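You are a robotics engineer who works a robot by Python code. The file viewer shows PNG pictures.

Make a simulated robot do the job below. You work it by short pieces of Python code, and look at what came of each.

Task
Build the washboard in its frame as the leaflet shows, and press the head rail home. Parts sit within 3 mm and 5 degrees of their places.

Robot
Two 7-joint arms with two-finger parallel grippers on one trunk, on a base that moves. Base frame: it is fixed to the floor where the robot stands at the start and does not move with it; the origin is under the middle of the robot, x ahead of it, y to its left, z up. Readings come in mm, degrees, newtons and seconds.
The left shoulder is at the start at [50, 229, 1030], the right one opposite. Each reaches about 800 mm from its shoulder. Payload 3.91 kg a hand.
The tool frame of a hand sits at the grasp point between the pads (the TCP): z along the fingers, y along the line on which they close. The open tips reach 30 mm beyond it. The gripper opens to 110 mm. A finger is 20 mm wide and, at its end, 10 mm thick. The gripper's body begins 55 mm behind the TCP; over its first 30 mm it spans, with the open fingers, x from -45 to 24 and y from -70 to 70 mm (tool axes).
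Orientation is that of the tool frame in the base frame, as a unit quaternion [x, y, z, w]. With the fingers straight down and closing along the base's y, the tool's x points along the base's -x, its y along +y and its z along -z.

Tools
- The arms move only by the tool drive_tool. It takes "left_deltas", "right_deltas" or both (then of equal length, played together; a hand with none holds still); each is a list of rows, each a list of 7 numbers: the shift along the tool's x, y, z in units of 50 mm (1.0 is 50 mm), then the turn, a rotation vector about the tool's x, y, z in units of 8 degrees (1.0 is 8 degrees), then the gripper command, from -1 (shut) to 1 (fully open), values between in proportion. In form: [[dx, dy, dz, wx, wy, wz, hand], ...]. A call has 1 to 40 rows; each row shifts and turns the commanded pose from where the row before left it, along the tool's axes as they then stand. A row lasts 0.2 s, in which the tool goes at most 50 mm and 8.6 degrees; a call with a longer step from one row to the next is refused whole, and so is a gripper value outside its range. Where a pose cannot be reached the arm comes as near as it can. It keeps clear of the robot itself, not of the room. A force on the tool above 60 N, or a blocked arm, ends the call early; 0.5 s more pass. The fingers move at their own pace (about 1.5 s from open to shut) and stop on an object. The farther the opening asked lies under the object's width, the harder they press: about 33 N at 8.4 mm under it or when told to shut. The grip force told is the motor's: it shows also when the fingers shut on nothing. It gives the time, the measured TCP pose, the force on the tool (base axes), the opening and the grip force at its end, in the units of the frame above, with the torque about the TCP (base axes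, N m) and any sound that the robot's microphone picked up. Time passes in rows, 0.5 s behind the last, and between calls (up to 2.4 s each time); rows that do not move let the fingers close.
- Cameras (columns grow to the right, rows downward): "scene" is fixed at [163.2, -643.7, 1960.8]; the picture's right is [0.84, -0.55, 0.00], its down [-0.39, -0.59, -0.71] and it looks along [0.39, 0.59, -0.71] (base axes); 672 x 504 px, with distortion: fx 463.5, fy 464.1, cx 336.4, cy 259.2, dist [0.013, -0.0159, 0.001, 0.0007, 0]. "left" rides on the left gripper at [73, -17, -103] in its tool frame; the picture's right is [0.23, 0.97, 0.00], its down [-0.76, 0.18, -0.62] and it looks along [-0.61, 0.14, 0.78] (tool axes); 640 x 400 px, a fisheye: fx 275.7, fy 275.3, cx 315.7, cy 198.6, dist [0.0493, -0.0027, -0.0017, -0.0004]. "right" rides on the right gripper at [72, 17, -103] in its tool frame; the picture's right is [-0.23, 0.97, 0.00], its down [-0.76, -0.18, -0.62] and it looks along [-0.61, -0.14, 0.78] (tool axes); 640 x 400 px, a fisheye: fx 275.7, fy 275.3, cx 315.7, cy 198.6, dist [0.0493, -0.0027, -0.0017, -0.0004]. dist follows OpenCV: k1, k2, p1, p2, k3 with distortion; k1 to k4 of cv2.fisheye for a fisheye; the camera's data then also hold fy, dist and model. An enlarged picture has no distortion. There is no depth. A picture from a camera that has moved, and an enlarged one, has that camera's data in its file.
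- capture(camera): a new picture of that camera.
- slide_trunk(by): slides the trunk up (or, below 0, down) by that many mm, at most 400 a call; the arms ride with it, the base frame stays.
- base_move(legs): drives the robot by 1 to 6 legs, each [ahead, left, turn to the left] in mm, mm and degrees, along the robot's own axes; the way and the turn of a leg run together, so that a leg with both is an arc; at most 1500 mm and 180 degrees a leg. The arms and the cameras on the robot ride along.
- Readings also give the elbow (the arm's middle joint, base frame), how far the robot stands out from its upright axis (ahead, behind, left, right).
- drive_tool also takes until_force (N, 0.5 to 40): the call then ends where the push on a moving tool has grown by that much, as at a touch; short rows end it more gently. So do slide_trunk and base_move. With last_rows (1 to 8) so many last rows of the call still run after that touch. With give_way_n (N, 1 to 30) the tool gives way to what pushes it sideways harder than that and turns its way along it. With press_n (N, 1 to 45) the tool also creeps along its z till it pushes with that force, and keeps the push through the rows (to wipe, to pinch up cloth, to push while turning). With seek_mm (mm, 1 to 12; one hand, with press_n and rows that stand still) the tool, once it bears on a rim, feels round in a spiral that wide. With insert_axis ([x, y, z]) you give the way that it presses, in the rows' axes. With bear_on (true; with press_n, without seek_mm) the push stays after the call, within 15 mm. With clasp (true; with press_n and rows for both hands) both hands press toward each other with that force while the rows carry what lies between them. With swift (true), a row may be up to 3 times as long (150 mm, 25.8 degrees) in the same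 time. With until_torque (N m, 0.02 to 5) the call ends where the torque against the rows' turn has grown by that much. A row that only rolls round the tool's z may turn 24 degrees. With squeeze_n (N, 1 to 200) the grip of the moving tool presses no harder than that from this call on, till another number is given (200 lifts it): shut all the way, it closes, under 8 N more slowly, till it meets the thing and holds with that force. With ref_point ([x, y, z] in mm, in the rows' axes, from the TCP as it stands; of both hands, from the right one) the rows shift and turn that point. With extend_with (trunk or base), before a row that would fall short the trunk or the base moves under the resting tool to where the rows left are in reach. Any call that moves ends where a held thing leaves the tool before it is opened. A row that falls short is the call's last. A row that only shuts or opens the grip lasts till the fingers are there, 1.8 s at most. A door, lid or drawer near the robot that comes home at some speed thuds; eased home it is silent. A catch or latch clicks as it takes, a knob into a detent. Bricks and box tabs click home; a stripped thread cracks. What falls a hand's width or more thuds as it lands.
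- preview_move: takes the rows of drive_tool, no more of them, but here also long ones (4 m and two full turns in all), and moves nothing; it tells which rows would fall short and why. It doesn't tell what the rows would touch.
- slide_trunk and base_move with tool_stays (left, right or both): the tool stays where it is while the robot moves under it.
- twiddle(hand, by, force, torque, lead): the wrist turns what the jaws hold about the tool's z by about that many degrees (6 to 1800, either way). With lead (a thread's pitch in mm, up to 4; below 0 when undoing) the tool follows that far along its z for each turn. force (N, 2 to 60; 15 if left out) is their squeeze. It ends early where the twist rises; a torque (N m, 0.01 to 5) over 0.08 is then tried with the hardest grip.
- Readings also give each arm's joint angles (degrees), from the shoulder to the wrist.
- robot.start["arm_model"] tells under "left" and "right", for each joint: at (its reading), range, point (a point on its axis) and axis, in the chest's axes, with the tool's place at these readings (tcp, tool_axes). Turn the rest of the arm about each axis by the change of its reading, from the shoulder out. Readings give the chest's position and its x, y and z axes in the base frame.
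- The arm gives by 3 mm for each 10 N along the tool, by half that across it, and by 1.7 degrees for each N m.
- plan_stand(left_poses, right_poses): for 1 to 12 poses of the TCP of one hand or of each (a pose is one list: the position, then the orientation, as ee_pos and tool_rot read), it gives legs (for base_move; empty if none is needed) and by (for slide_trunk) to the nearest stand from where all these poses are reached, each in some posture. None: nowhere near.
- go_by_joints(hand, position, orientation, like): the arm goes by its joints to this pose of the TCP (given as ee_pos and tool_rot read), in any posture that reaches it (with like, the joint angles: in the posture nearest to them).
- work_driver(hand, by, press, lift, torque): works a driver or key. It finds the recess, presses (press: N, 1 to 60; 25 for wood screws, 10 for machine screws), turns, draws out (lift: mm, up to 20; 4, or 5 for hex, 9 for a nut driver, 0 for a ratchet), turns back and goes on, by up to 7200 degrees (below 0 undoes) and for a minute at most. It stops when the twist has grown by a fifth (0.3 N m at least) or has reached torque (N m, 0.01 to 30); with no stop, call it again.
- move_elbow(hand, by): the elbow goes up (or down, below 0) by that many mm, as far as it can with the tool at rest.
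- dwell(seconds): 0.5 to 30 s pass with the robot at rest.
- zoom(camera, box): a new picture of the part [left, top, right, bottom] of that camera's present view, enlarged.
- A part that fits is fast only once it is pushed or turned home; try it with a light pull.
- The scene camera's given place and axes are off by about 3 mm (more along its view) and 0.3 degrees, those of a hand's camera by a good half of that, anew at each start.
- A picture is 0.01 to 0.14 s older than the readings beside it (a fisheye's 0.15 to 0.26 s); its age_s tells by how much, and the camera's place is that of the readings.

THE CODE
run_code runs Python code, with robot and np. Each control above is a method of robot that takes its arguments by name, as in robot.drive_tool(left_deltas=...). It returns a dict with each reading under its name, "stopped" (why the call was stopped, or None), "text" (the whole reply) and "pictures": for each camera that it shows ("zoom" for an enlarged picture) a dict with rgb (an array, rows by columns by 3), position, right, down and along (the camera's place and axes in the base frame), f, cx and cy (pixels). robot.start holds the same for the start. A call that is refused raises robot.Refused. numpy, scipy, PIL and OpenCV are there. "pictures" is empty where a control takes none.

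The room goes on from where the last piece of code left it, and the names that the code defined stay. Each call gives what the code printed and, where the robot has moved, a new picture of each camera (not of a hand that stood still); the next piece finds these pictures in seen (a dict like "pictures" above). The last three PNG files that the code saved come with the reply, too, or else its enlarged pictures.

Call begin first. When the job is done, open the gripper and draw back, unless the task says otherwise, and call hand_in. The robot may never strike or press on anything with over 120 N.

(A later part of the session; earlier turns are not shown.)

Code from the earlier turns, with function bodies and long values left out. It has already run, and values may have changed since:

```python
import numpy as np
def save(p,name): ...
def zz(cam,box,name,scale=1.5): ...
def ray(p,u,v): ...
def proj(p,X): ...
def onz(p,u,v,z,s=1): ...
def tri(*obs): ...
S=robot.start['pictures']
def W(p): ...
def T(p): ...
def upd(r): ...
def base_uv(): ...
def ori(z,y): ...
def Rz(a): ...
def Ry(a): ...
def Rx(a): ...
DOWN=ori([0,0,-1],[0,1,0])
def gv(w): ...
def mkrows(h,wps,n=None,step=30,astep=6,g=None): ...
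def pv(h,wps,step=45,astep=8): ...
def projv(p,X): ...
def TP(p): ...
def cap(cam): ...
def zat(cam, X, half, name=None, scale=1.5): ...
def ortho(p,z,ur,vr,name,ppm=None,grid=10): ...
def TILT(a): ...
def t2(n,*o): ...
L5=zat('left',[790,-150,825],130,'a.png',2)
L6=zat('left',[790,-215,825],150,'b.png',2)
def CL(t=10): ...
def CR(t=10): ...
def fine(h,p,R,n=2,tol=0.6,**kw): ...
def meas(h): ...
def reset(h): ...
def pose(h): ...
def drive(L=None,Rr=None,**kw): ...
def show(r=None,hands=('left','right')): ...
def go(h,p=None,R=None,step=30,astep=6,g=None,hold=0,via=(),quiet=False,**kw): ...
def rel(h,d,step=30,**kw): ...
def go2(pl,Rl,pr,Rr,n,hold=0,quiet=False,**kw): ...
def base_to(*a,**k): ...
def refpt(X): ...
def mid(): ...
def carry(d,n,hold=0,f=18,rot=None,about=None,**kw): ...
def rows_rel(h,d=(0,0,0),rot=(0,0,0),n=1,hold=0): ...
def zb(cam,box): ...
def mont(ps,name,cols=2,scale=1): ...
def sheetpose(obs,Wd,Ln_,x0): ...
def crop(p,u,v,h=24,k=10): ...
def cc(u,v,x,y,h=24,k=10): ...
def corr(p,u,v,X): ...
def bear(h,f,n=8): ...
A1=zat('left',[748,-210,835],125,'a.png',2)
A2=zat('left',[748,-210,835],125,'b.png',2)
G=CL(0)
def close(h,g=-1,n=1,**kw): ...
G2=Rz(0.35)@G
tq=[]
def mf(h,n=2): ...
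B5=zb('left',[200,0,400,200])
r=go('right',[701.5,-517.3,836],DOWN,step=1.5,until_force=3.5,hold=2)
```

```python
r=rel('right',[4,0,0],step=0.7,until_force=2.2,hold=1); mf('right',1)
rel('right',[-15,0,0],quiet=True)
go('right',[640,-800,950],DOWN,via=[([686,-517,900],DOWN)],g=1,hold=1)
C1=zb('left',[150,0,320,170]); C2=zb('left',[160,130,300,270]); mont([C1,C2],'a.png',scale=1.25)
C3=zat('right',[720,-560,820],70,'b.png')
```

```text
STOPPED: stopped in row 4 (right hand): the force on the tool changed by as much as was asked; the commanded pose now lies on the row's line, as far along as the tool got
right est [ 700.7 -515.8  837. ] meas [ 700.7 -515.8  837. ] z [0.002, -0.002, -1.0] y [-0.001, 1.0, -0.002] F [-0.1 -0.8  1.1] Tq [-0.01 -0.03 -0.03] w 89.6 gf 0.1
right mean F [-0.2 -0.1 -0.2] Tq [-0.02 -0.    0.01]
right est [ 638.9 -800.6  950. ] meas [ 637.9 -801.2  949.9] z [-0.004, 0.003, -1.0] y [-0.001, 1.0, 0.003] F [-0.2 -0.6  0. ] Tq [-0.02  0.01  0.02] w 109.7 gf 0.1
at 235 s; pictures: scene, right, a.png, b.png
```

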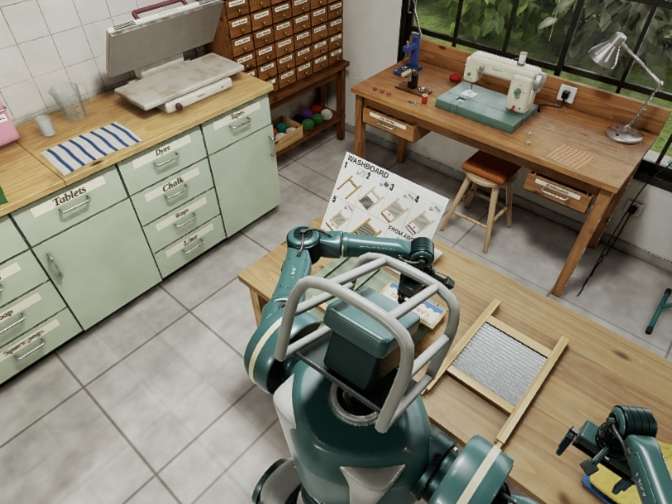

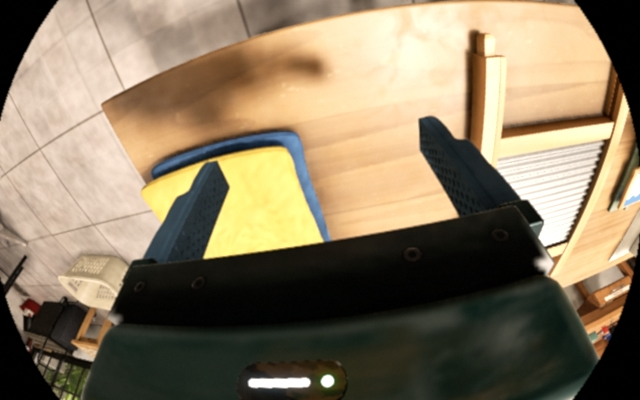

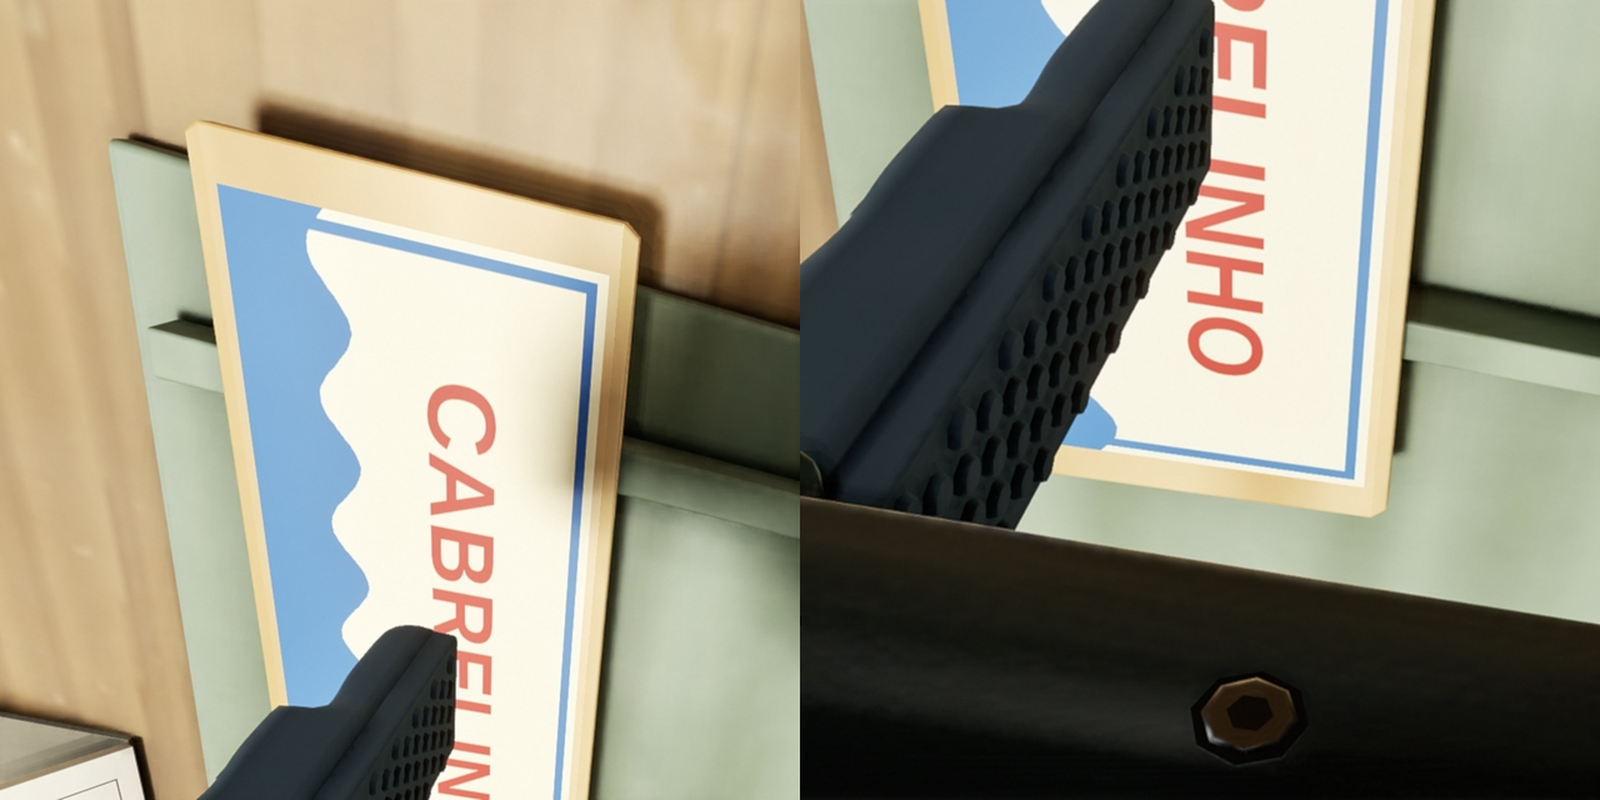

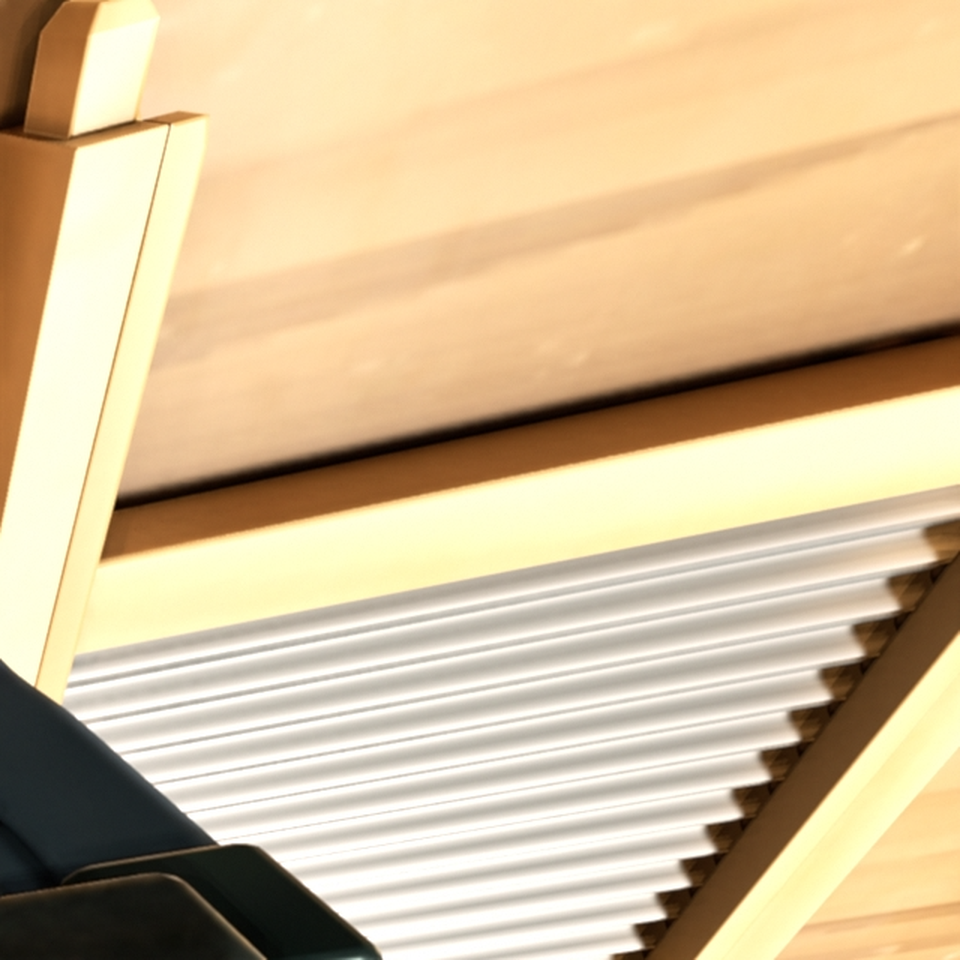

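```python
k=1.25
print('mouth',onz(C3,170,123,826.3,1.5),'rail near',onz(C3,101,563,824,1.5),onz(C3,959,388,824,1.5))
t2('blue fr',(C1,217,183,k),(L6,351,881,2),(A1,279,1034,2),(A2,348,880,2))
t2('frame nr',(C1,600,284,k),(L6,349,691,2),(L5,4,661,2))
t2('frame nl',(C2,554,479,k),(L5,807,801,2),(L6,993,793,2),(A1,927,946,2),(A2,907,854,2))
z=829.5
P=[onz(C1,u,v,z,k) for u,v in[(199,122),(624,222),(187,133),(639,237),(274,706),(592,799)]]+[onz(C2,u,v,z,k) for u,v in[(573,516),(586,511),(250,477),(630,0)]]
for p in P: print(p.round(1))
a=onz(C1,600,284,z,k); b=onz(C2,554,479,z,k); print('yaw',np.degrees(np.arctan2(-(b-a)[0],(b-a)[1])))
a=onz(A1,279,1034,z,2); b=onz(A1,858,1116,z,2); print('yaw',np.degrees(np.arctan2(-(b-a)[0],(b-a)[1])))
```

```text
mouth [ 621.46 -629.38  826.3 ] rail near [ 708.6  -619.09  824.  ] [ 707.29 -458.85  824.  ]
blue fr [ 879.3 -302.5  830.6] [1.13, 1.93, 0.81, 1.69]
frame nr [ 806.7 -302.9  831.9] [1.89, 1.56, 0.55]
frame nl [ 800.6 -117.5  830.7] [1.73, 1.2, 0.57, 1.17, 0.7]
[ 881.  -311.9  829.5]
[ 802.5 -315.3  829.5]
[ 883.4 -309.8  829.5]
[ 799.3 -313.6  829.5]
[ 878.5 -190.5  829.5]
[ 792.9 -180.7  829.5]
[ 794.4 -107.9  829.5]
[ 791.7 -110.1  829.5]
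[ 863.2 -103.8  829.5]
[ 796.7 -229.8  829.5]
yaw 1.9571702726585043
yaw 1.9984500627183512
at 235 s; pictures: none, as the robot has not moved
```

```python
GP=Rz(2.0)@G
go('left',[840.7,-245,890],GP,g=gv(104),hold=2)
go('left',[840.7,-245,850],GP,step=5,until_force=4,hold=1)
C4=zb('left',[200,0,480,280]); mont([C4],'a.png',1,1.5)
```

```text
left est [ 840.8 -244.   889.8] meas [ 840.9 -242.9  889.5] z [-0.0, -0.0, -1.0] y [-0.999, -0.036, -0.0] F [ 0.5  0.4 -0. ] Tq [-0.04 -0.03  0.02] w 104.1 gf 0.2
left est [ 840.2 -245.2  849.5] meas [ 839.5 -245.4  848.8] z [-0.0, 0.001, -1.0] y [-0.999, -0.035, 0.0] F [-0.3  0.2  0.3] Tq [ 0.01 -0.02  0.04] w 104.1 gf 0.0
at 239 s; pictures: scene, left, a.png
```

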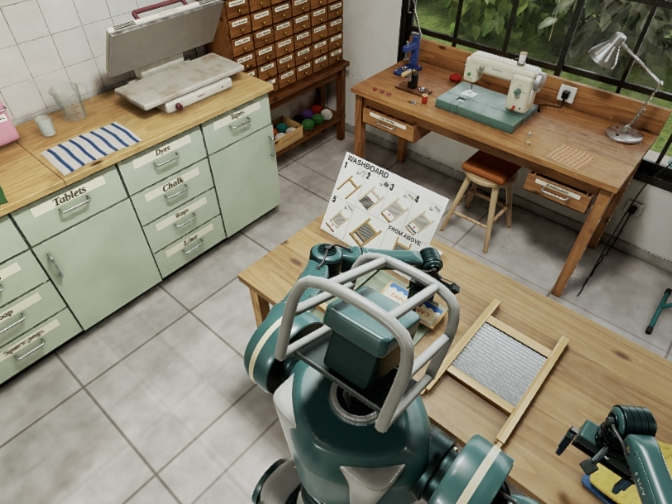

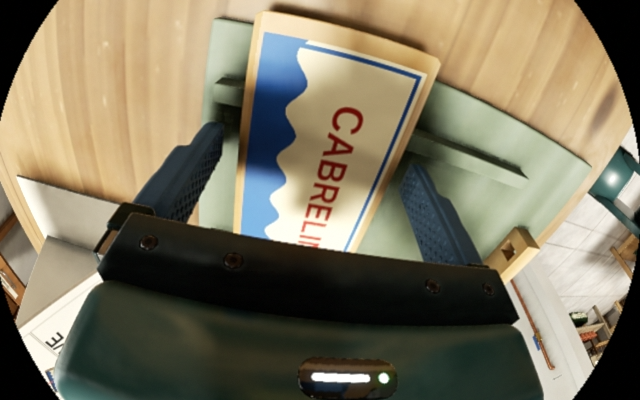

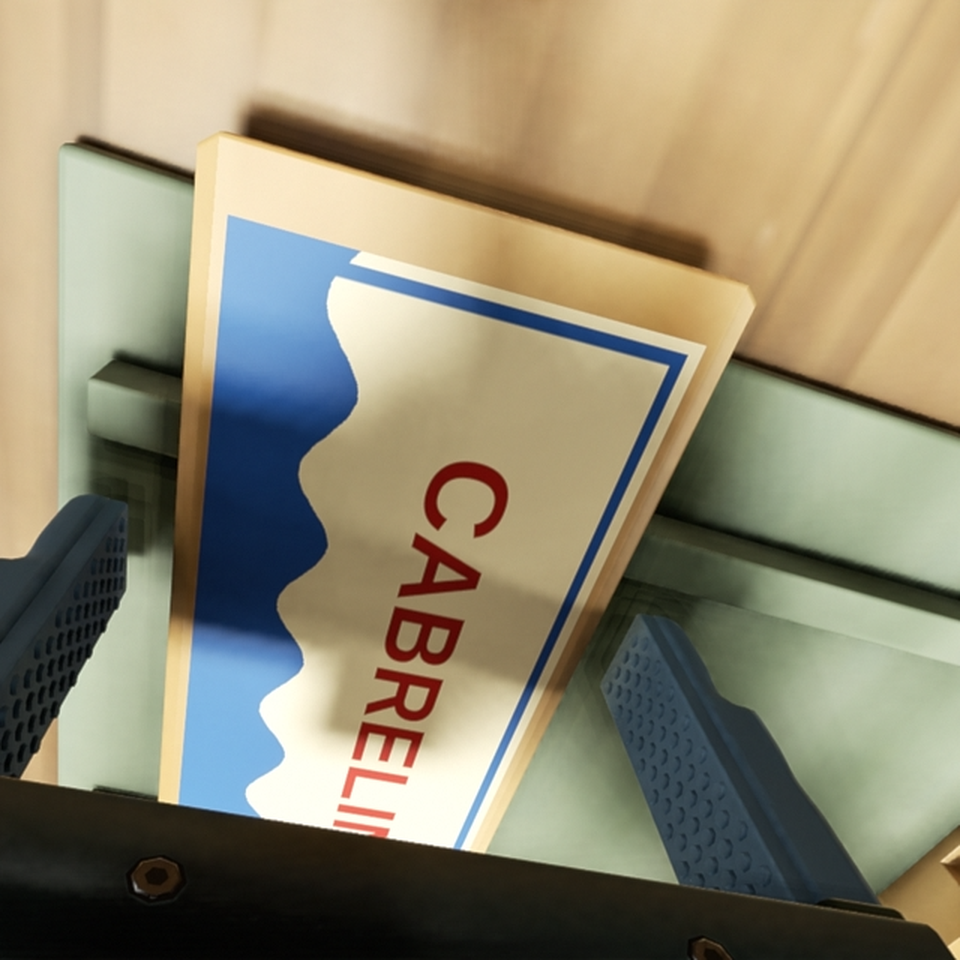

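```python
close('left',gv(84),1)
close('left',-1,2)
P0=pose('left'); C5=zb('left',[200,0,480,280])
rel('left',[0,0,40],step=6,hold=2); C6=zb('left',[200,0,480,280]); mont([C5,C6],'a.png',scale=1.25); mf('left')
```

```text
left est [ 840.2 -245.   849.6] meas [ 840.3 -244.7  849.6] z [-0.001, 0.001, -1.0] y [-0.999, -0.036, 0.001] F [ 0.2 -0.1  1. ] Tq [-0.    0.03 -0.02] w 84.7 gf 2.9
left est [ 840.2 -244.9  849.6] meas [ 840.2 -244.7  849.6] z [-0.001, 0.001, -1.0] y [-0.999, -0.036, 0.001] F [ 0.4 -0.2  0.4] Tq [-0.01 -0.05  0.01] w 84.2 gf 30.4
left est [ 840.5 -244.7  889.2] meas [ 841.2 -244.2  888.5] z [-0.0, 0.0, -1.0] y [-0.999, -0.036, 0.0] F [ 0.3 -0.3 -0.2] Tq [-0.03  0.01 -0.01] w 84.2 gf 30.8
left mean F [ 0.   0.3 -0.8] Tq [-0.02  0.01 -0.02]
at 245 s; pictures: scene, left, a.png
```

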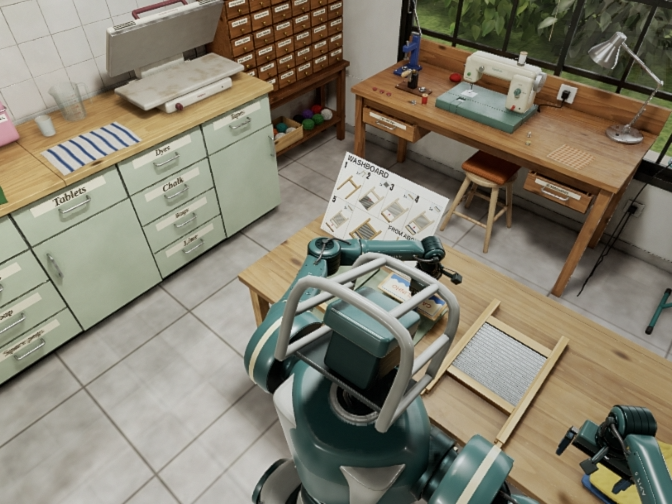

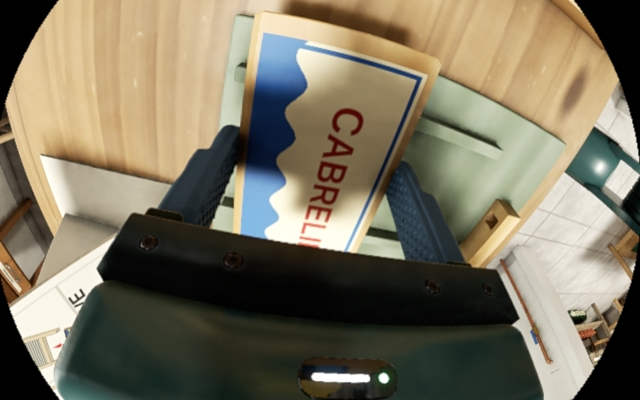

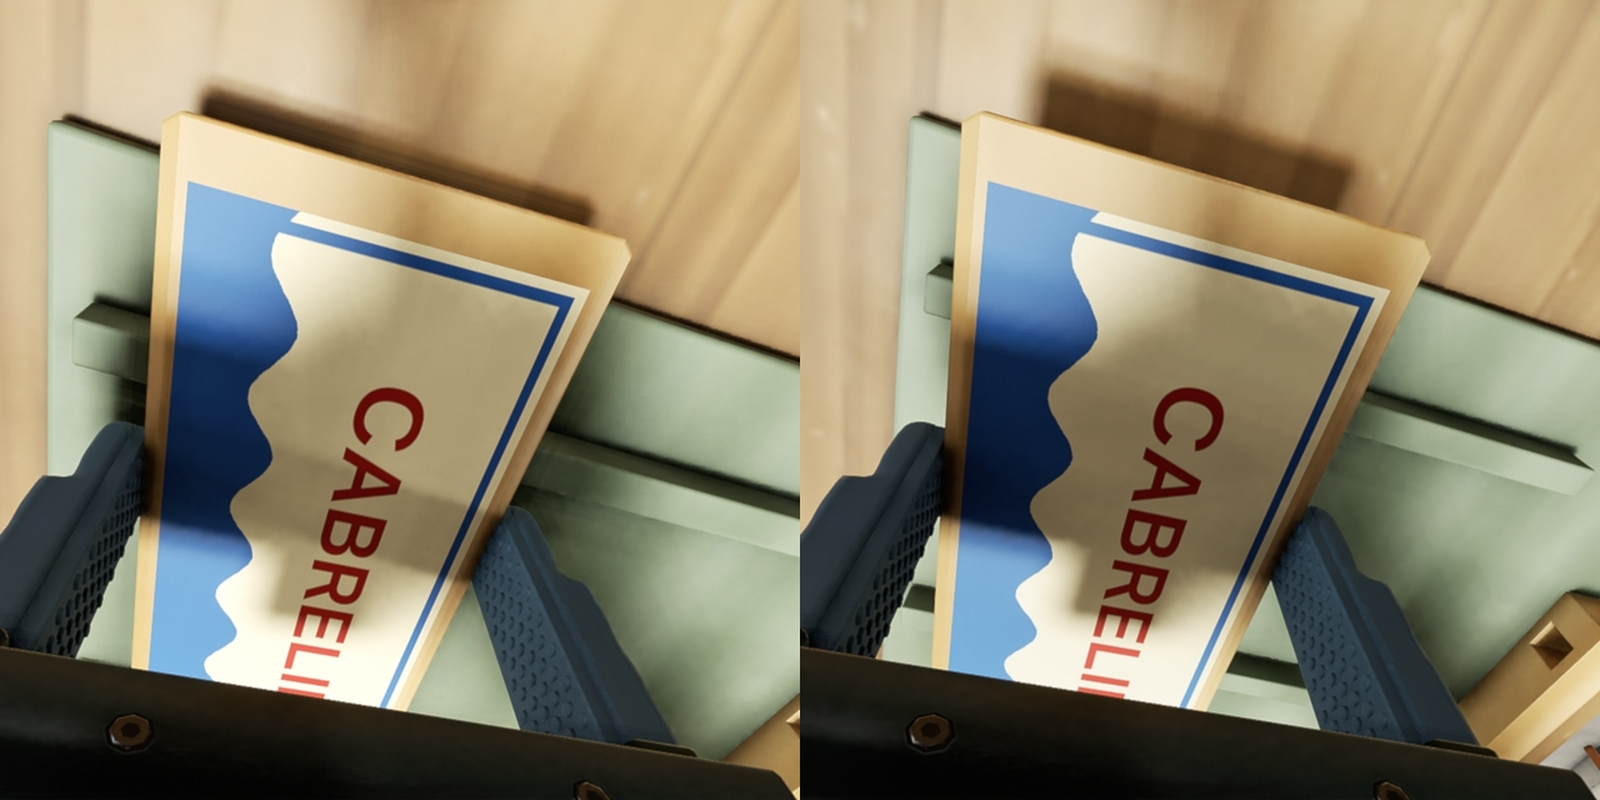

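```python
go('left',[574,-553.4,870],G2,via=[([760,-330,900],G2),([600,-520,900],G2)],step=20,hold=1)
go('left',[574,-553.4,842],G2,step=5,until_force=3,hold=2)
BT=[210,0,330,120]
D1=zb('left',BT); D2=zat('right',[610,-615,818],40); mont([D1,D2],'a.png',scale=1.25)
```

```text
left est [ 574.9 -553.2  869.3] meas [ 576.  -553.   868.4] z [-0.002, -0.002, -1.0] y [-1.0, -0.009, 0.002] F [-0.2  0.4 -1. ] Tq [-0.02  0.01 -0.02] w 84.2 gf 30.5
left est [ 573.7 -553.4  842.6] meas [ 573.1 -553.3  843.7] z [0.001, 0.001, -1.0] y [-1.0, -0.005, -0.001] F [ 0.1  0.2 -0.8] Tq [-0.04 -0.04  0.02] w 84.2 gf 30.4
at 251 s; pictures: scene, left, a.png
```

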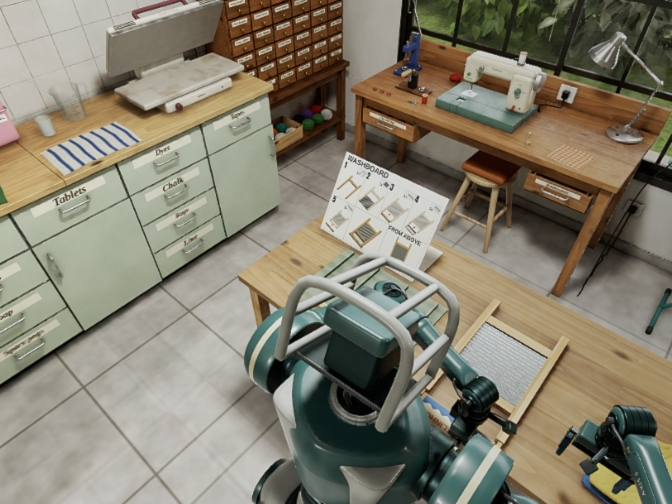

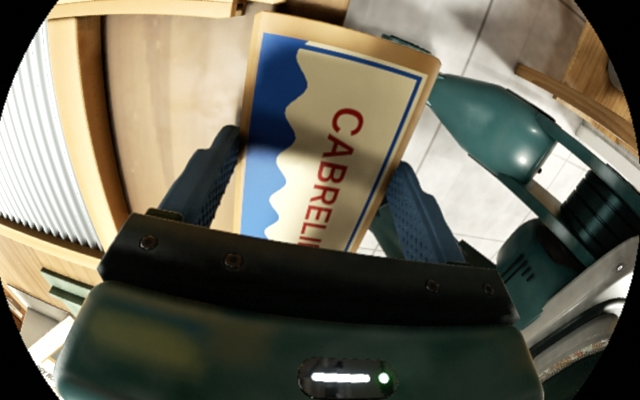

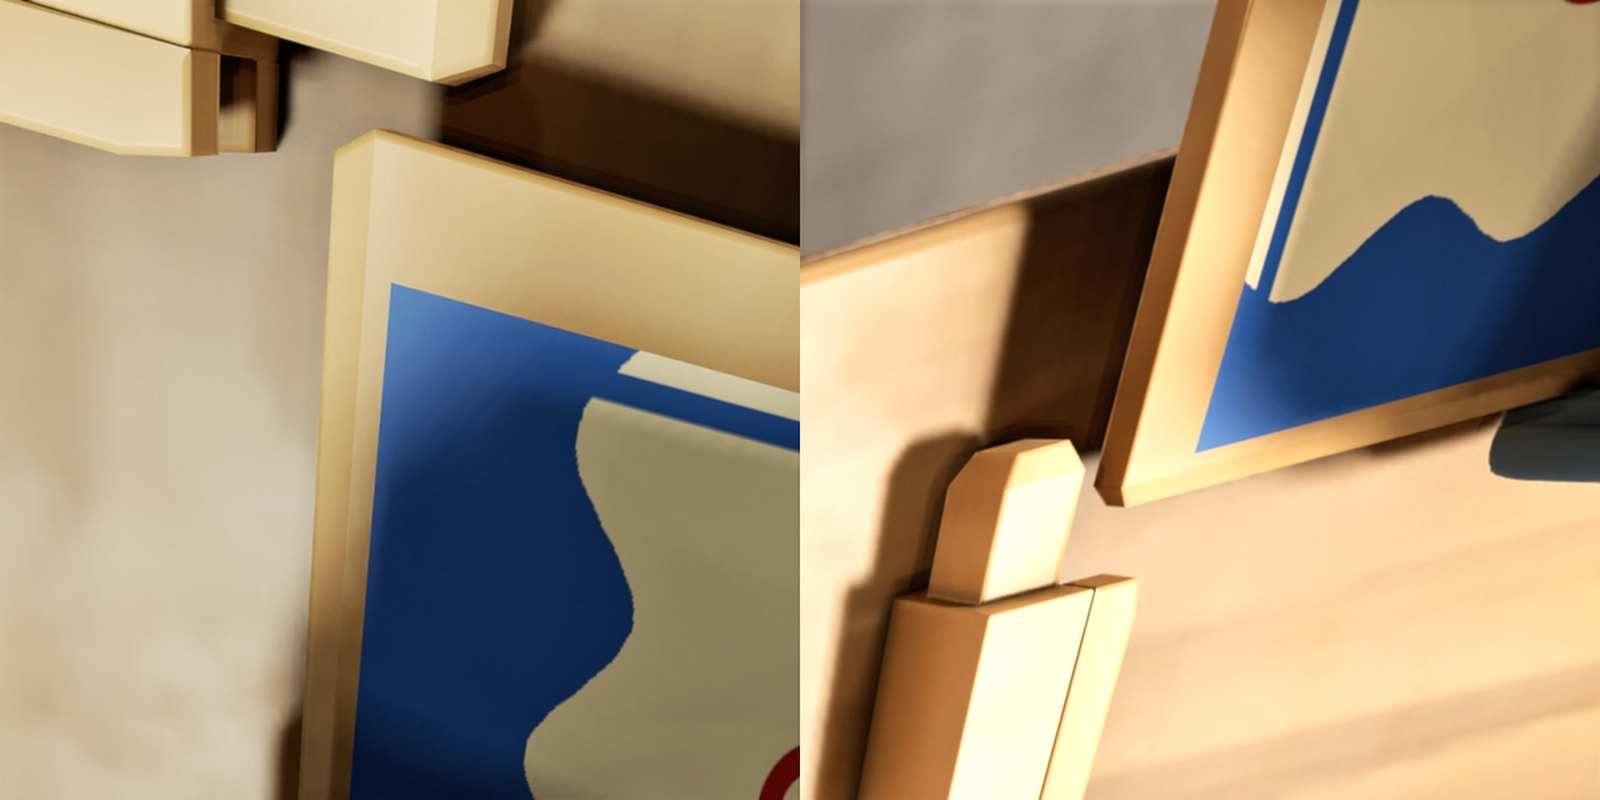

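```python
a=t2('seam',(D1,190,48,k),(D2,294,589,k))
b=t2('lip',(D1,191,156,k),(D2,338,578,k))
c=t2('blue corner',(D1,391,283,k),(D2,396,453,k))
d=t2('panel corner',(D1,376,133,k),(D2,318,488,k))
print(c-a,d-a)
e=onz(D1,0,3,a[2],k); print('stile dir',np.degrees(np.arctan2(*(e-a)[1::-1])))
e=onz(D1,799,392,c[2],k); print('panel dir',np.degrees(np.arctan2(*(c-e)[1::-1])))
```

```text
seam [ 623.7 -621.3  828.2] [0.5, 0.5]
lip [ 623.5 -615.4  828.6] [0.47, 0.47]
blue corner [ 609.1 -610.9  826.6] [0.67, 0.67]
panel corner [ 611.4 -619.4  824.9] [0.61, 0.61]
[-14.57  10.4   -1.61] [-12.28   1.83  -3.37]
stile dir 2.6747979165838736
panel dir 0.5327833240677583
at 251 s; pictures: none, as the robot has not moved
```

```python
go('left',[575,-553.3,836.0],G2,step=3,hold=1)
r=go('left',[605,-553.1,836.0],G2,step=2,until_force=4,hold=1); mf('left')
if not r['stopped']:
    r=go('left',[648,-552.8,836.0],G2,step=2.5,until_force=4,hold=1); mf('left')
D3=zb('left',[200,0,480,280]); D4=zat('right',[640,-600,818],60); mont([D3,D4],'a.png',scale=1.25)
```

```text
left est [ 575.3 -553.2  836.6] meas [ 575.9 -553.   837.9] z [0.001, 0.001, -1.0] y [-1.0, -0.005, -0.001] F [-0.1  0.1 -0.4] Tq [ 0.01  0.01 -0.01] w 84.2 gf 31.0
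left est [ 605.1 -553.1  836.2] meas [ 605.4 -553.   836.6] z [0.0, 0.001, -1.0] y [-1.0, -0.005, -0.0] F [ 0.1  0.3 -0.6] Tq [0.01 0.02 0.04] w 84.2 gf 30.7
left mean F [ 0.   0.2 -0.5] Tq [-0.03  0.    0.03]
left est [ 647.8 -552.6  836.6] meas [ 647.3 -552.4  837.9] z [-0.0, 0.001, -1.0] y [-1.0, -0.006, 0.0] F [-0.1 -0.9 -0.7] Tq [-0.03  0.04  0.01] w 84.2 gf 30.4
left mean F [-0.   0.1 -0.6] Tq [-0.02 -0.01 -0.04]
at 262 s; pictures: scene, left, a.png
```

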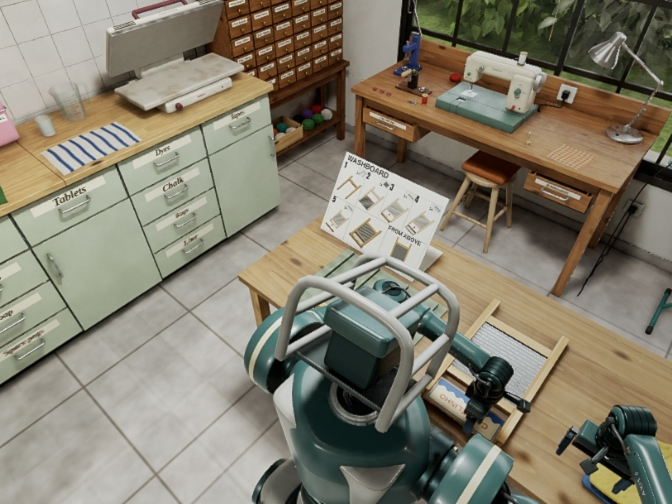

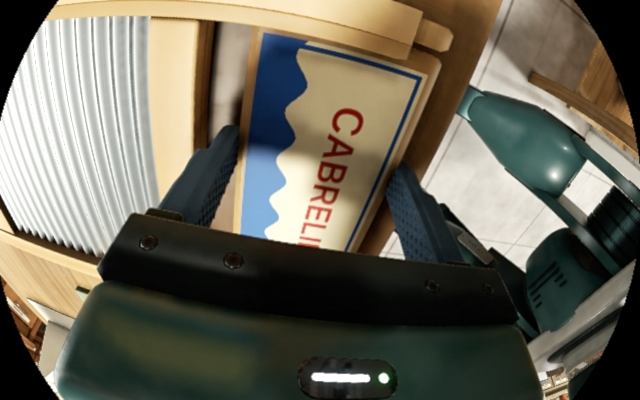

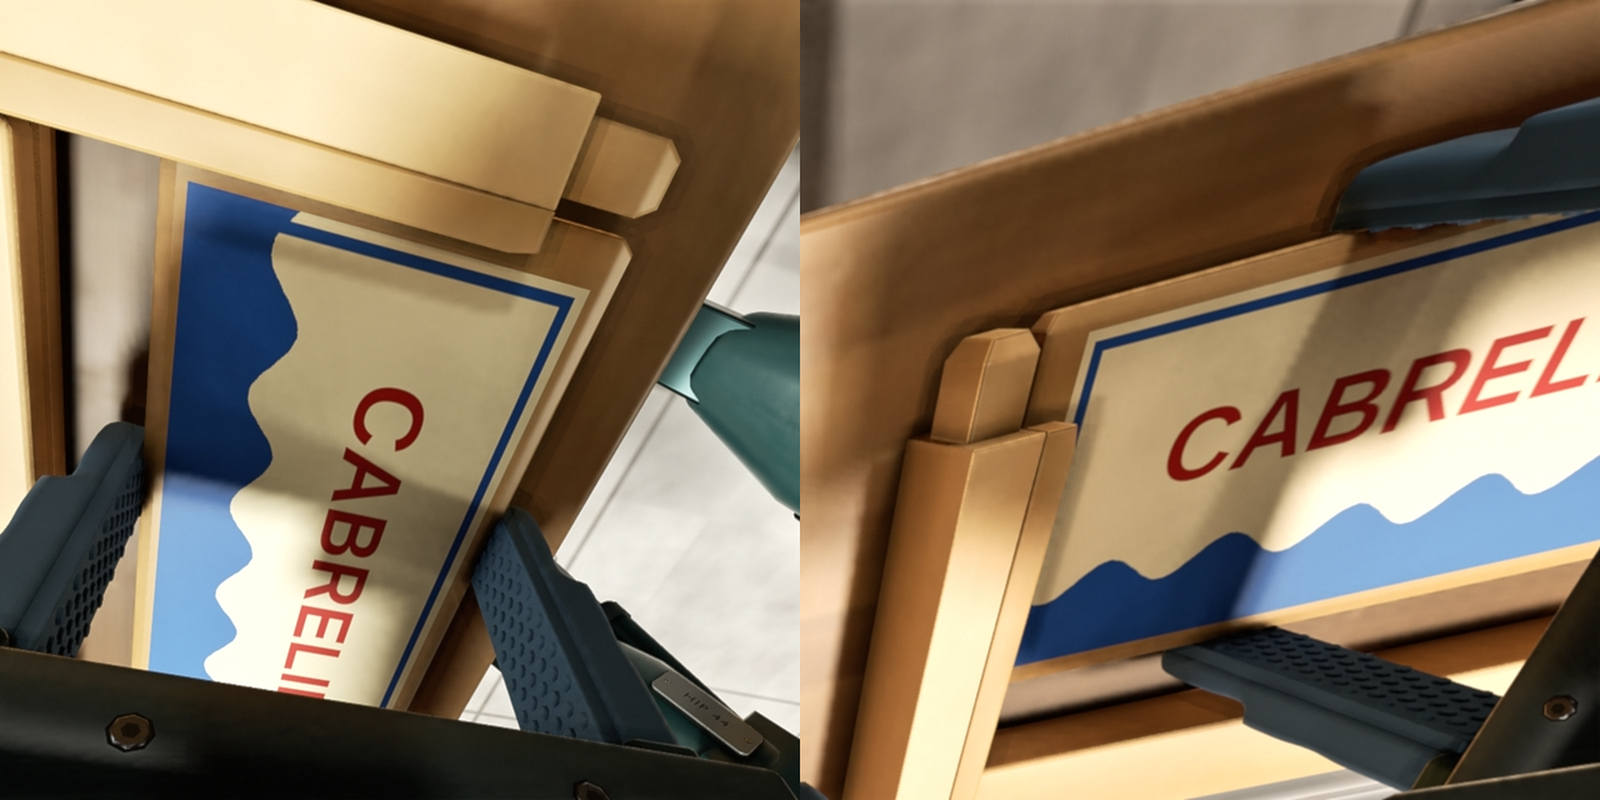

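```python
close('left',gv(91),2)
rel('left',[0,0,60],step=10)
go('left',[620,-91,960],DOWN,g=1,via=[([650,-350,950],G)])
go('right',[585,-517.5,890],DOWN,g=gv(90),via=[([600,-600,940],DOWN)])
go('right',[586,-517.5,835],DOWN,step=10,until_force=4)
r=go('right',[619,-517.3,835],DOWN,step=1.2,until_force=2.5,hold=1)
mf('right',1)
```

```text
left est [ 647.6 -552.6  836.9] meas [ 647.2 -552.3  837.7] z [0.0, 0.001, -1.0] y [-1.0, -0.005, -0.0] F [ 0.3 -0.1  0. ] Tq [ 0.01  0.02 -0.03] w 91.2 gf 0.0
left est [ 648.1 -552.6  897.5] meas [ 649.1 -552.6  898.6] z [-0.0, 0.002, -1.0] y [-1.0, -0.005, 0.0] F [-0.4 -0.6  0.3] Tq [-0.03  0.03  0.05] w 91.2 gf 0.0
left est [619.9 -91.6 958.9] meas [619.7 -92.3 957.6] z [0.0, -0.004, -1.0] y [-0.0, 1.0, -0.004] F [ 0.1  0.6 -0.4] Tq [ 0.01  0.05 -0.04] w 109.8 gf 0.1
right est [ 585.1 -517.2  888.5] meas [ 585.2 -517.   887. ] z [-0.0, -0.0, -1.0] y [0.0, 1.0, 0.0] F [ 0.1  0.2 -0.9] Tq [0.02 0.   0.01] w 89.8 gf 0.1
right est [ 586.3 -517.7  835.5] meas [ 586.6 -518.1  836.2] z [0.001, 0.001, -1.0] y [0.0, 1.0, 0.001] F [-0.2  0.1 -0.8] Tq [ 0.01  0.02 -0.01] w 89.8 gf 0.0
STOPPED: stopped in row 27 (right hand): the force on the tool changed by as much as was asked; the commanded pose now lies on the row's line, as far along as the tool got
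right est [ 617.2 -516.8  835.3] meas [ 617.2 -516.8  835.3] z [0.0, 0.002, -1.0] y [-0.001, 1.0, 0.002] F [-1.6  0.2  0. ] Tq [0.02 0.04 0.05] w 89.8 gf 0.0
right mean F [-0.8  0.1  0.1] Tq [-0.02 -0.    0.08]
at 282 s; pictures: scene, right, left
```

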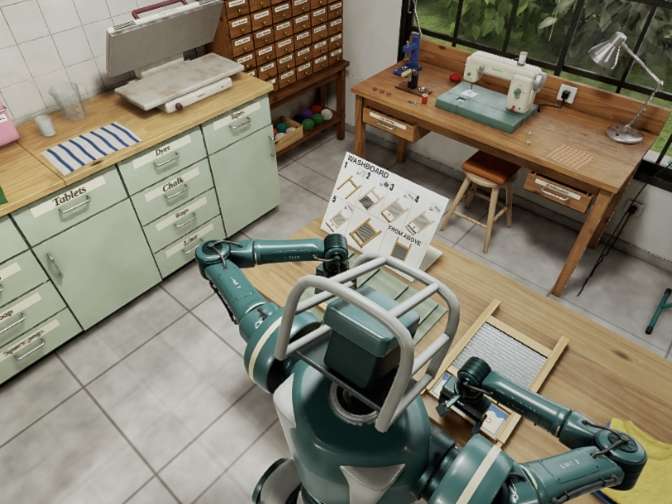

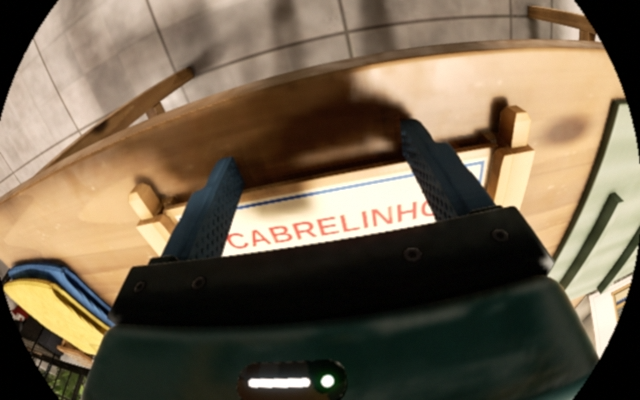

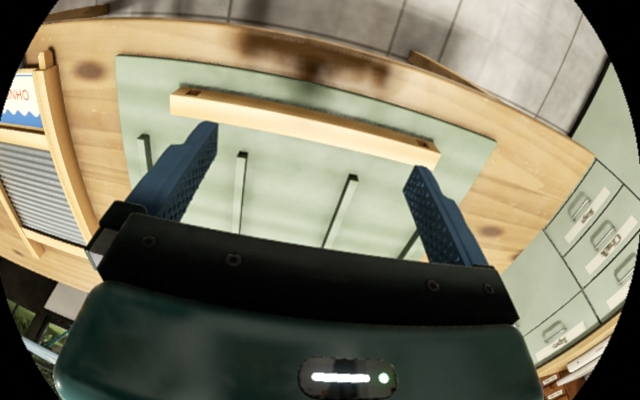

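```python
rel('right',[-15,0,0],quiet=True)
go('right',[615,-519,905],DOWN,via=[([600,-517,880],DOWN)],g=gv(30),hold=2)
Fa=zat('right',[625,-411,815],35); Fb=zat('right',[625,-624,815],35); mont([Fa,Fb],'a.png',scale=1.25)
go('left',[630,-91,890],TILT(35),g=gv(20),hold=3)
E1=zat('left',[638,21,822],30); E2=zat('left',[638,-204,822],30); mont([E1,E2],'b.png',scale=1.25)
```

```text
right est [ 615.4 -518.6  904.9] meas [ 615.9 -518.2  904.7] z [0.0, 0.001, -1.0] y [-0.0, 1.0, 0.001] F [-0.   0.2  0.9] Tq [-0.01 -0.01 -0.01] w 30.2 gf 0.0
left est [630.4 -91.7 888.8] meas [630.9 -92.7 887.1] z [0.573, -0.0, -0.819] y [-0.002, 1.0, -0.002] F [ 0.3 -0.4 -0.2] Tq [ 0.03 -0.01 -0.03] w 19.8 gf 0.1
at 286 s; pictures: scene, right, left, a.png, b.png
```

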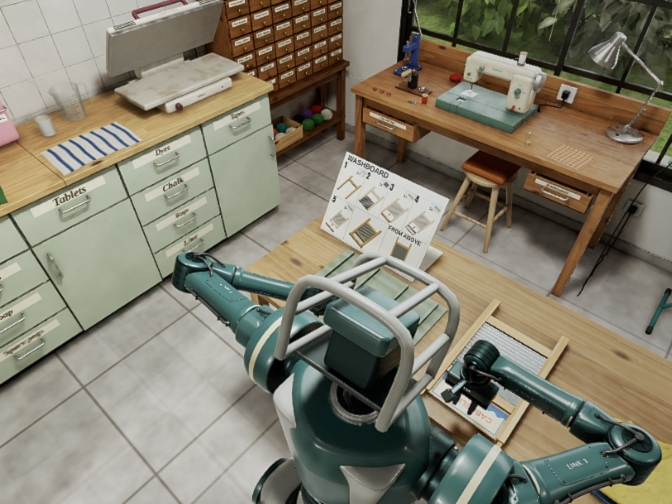

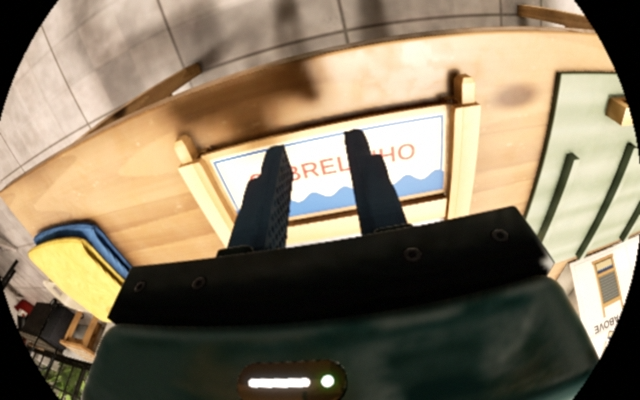

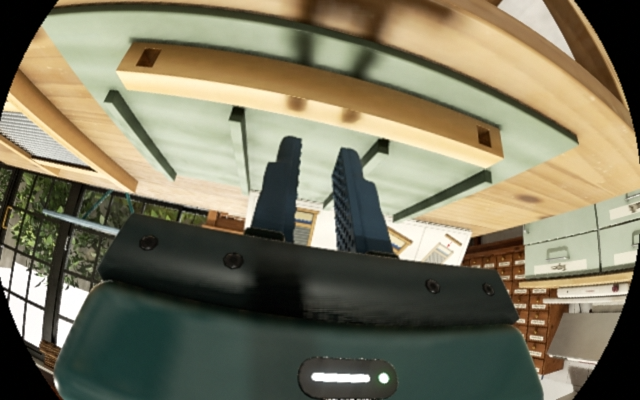

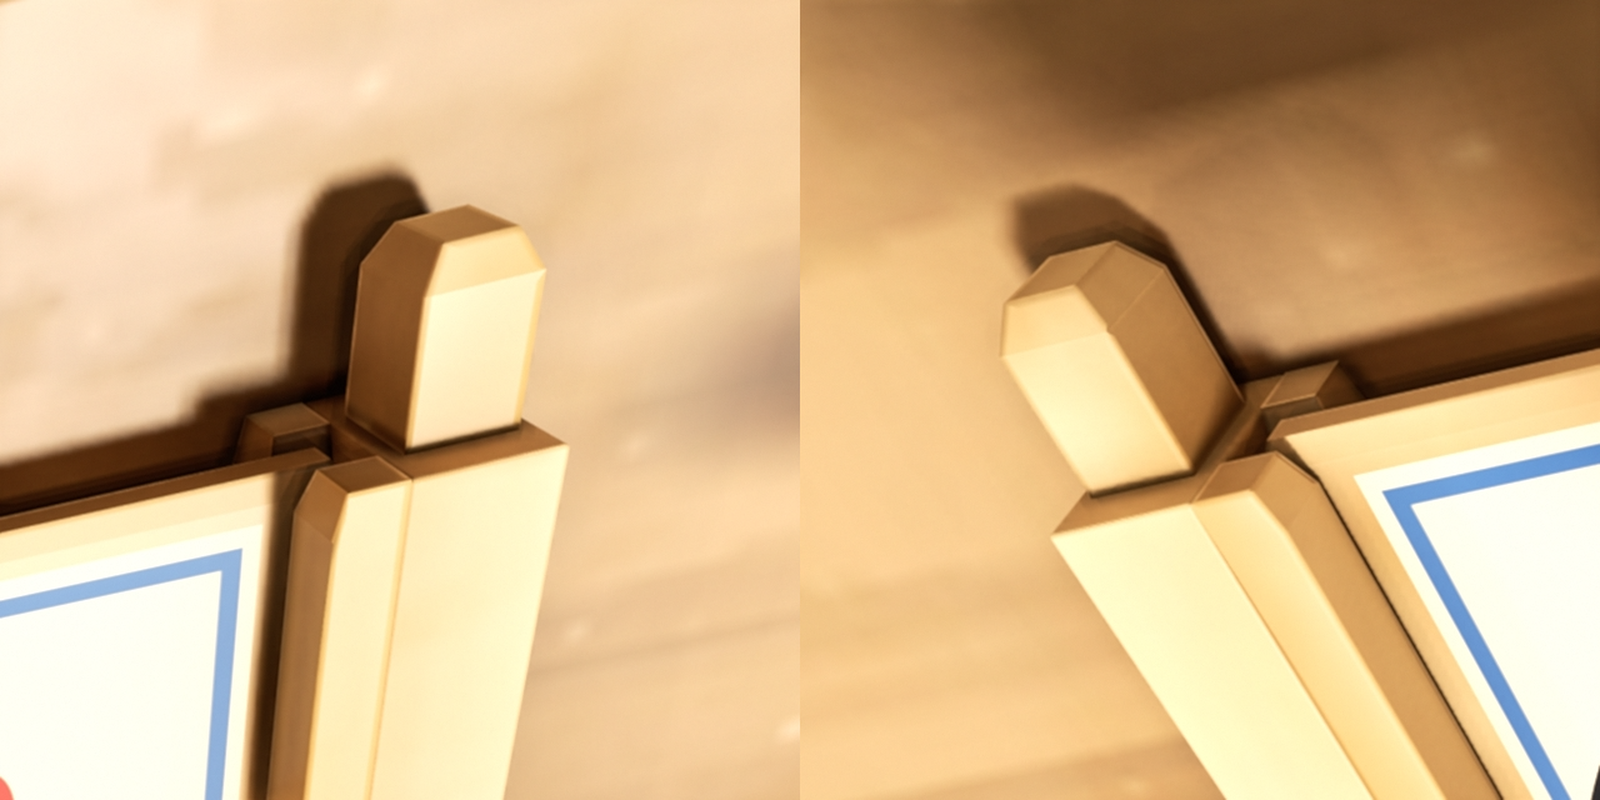

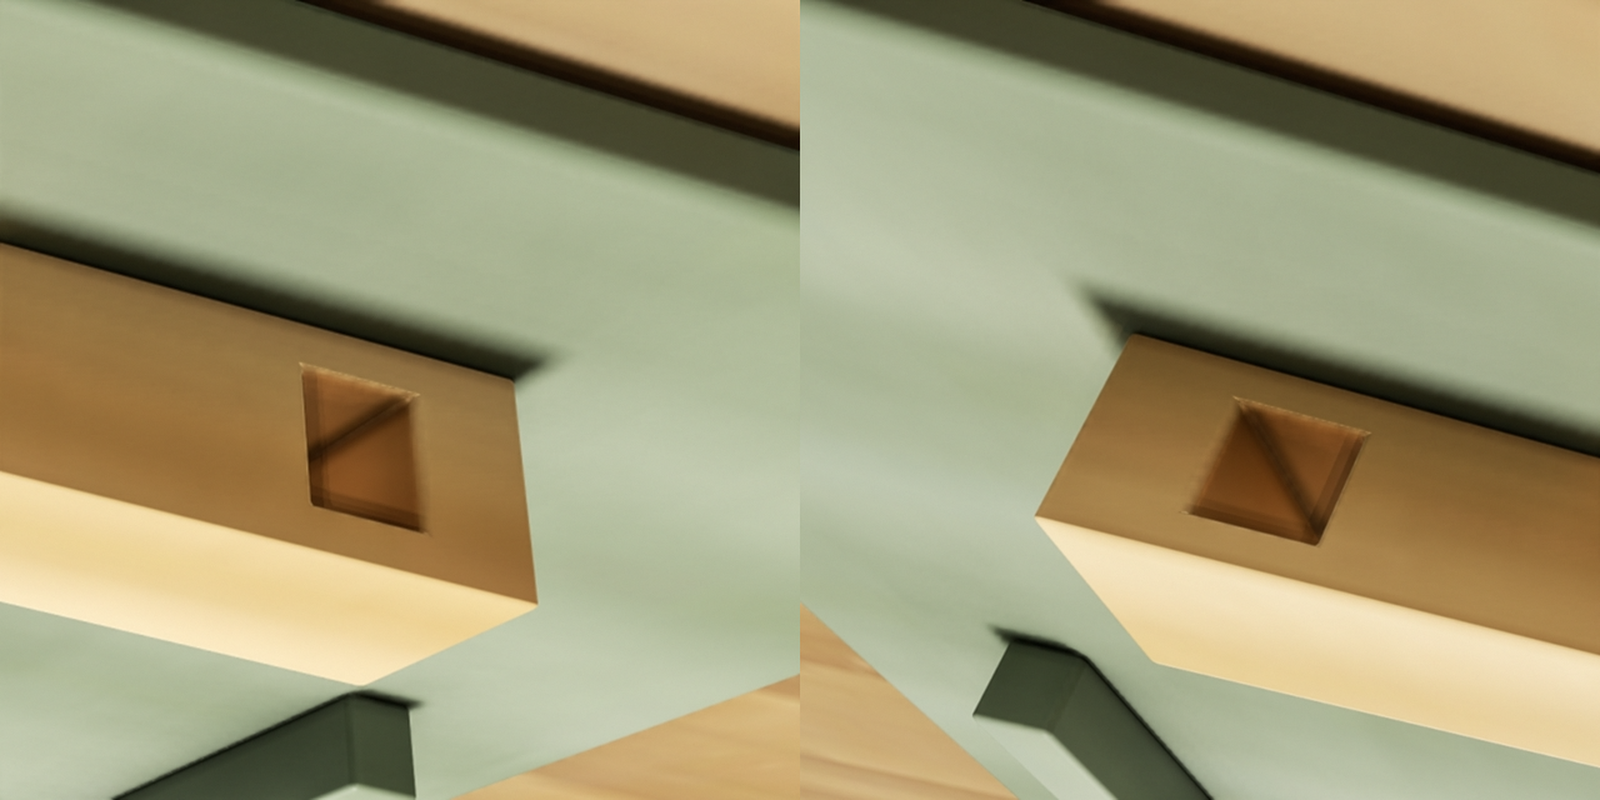

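```python
def onu(p,u,v,U,s=1):
    o,d=ray(p,(u+.5)/s-.5,(v+.5)/s-.5); return o+d*(U-o[0])/d[0]
a=onz(E1,538,604,834,k); b=onz(E2,235,516,834,k); print('top corners',a,b,np.linalg.norm(a-b), 'yaw',np.degrees(np.arctan2(-(a-b)[0],(a-b)[1])))
print('far top',onz(E1,362,685,834,k),onz(E2,355,662,834,k))
for u,v in[(515,380),(300,363),(419,394),(428,534),(311,504)]: print('L',onu(E1,u,v,a[0],k).round(1))
for u,v in[(332,335),(434,397),(571,433),(519,546),(384,512)]: print('R',onu(E2,u,v,b[0],k).round(1))
FL=onz(Fa,411,480,826.3,k); FR=onz(Fb,392,503,826.3,k); print('seams',FL,FR,'outer',onz(Fa,568,446,826.3,k),onz(Fb,253,535,826.3,k))
print('tenon L',onz(Fa,426,297,820.3,k),onz(Fa,546,268,820.3,k),'R',onz(Fb,308,328,820.3,k),onz(Fb,201,356,820.3,k))
```

```text
top corners [640.22  42.94 834.  ] [ 638.65 -222.58  834.  ] 265.51796928874256 yaw -0.3394820927604068
far top [660.38  43.15 834.  ] [ 658.69 -222.65  834.  ]
L [640.2  43.2 808.8]
L [640.2  18.2 813.4]
L [640.2  31.6 813.5]
L [640.2  31.1 829.2]
L [640.2  18.3 829.1]
R [ 638.6 -222.5  809.3]
R [ 638.6 -211.1  813.7]
R [ 638.6 -197.6  813.8]
R [ 638.6 -197.8  829.3]
R [ 638.6 -210.6  829.3]
seams [ 625.52 -409.55  826.3 ] [ 627.   -624.95  826.3 ] outer [ 625.51 -394.44  826.3 ] [ 627.22 -639.89  826.3 ]
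tenon L [ 609.44 -407.61  820.3 ] [ 609.29 -396.41  820.3 ] R [ 610.79 -626.88  820.3 ] [ 611.13 -638.27  820.3 ]
at 286 s; pictures: none, as the robot has not moved
```

```python
print('shelf corner',tri((TP(S['left']),388,150),(TP(S['right']),497,121)))
go('right',[640,-800,950],DOWN,g=1)
GH=Rz(-0.25)@G
go('left',[649,-90,900],GH,g=gv(50),via=[([640,-90,920],DOWN)],hold=2)
go('left',[649,-90,845.5],GH,step=6,until_force=4,hold=1)
H0=zb('left',[230,0,430,200])
close('left',-1,3); P0=pose('left')
H1=zb('left',[230,0,430,200])
rel('left',[0,0,45],step=6,hold=2); H2=zb('left',[230,0,430,200]); mont([H0,H1,H2],'a.png',3,0.8); mf('left')
```

```text
shelf corner (array([805.29, 250.12, 316.71]), [0.54, 0.54])
right est [ 640.9 -799.8  950.9] meas [ 641.9 -799.7  951.9] z [0.001, -0.002, -1.0] y [-0.001, 1.0, -0.002] F [ 0.1  0.4 -0.6] Tq [ 0.01 -0.04 -0.01] w 110.0 gf 0.0
left est [648.9 -89.9 899.5] meas [648.7 -89.7 898.5] z [0.001, 0.0, -1.0] y [-1.0, 0.002, -0.001] F [-0.1 -0.2 -0.5] Tq [-0.01 -0.02  0.01] w 49.6 gf 0.0
left est [648.8 -89.6 845.6] meas [648.4 -88.9 845.9] z [0.001, 0.0, -1.0] y [-1.0, 0.003, -0.001] F [-0.5  0.6  0.3] Tq [0.01 0.03 0.  ] w 49.6 gf 0.1
left est [648.6 -89.4 845.8] meas [648.2 -88.9 846. ] z [0.001, 0.001, -1.0] y [-1.0, 0.002, -0.001] F [-0. -0. -0.] Tq [0.04 0.03 0.01] w 19.4 gf 32.7
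left est [648.5 -89.5 890.5] meas [648.2 -89.8 890.1] z [0.001, 0.001, -1.0] y [-1.0, 0.002, -0.001] F [-0.3  0.6 -0.8] Tq [-0.01  0.01  0.07] w 19.4 gf 32.9
left mean F [-0.3  0.1 -0.9] Tq [ 0.04  0.   -0.01]
at 301 s; pictures: scene, right, left, a.png
```

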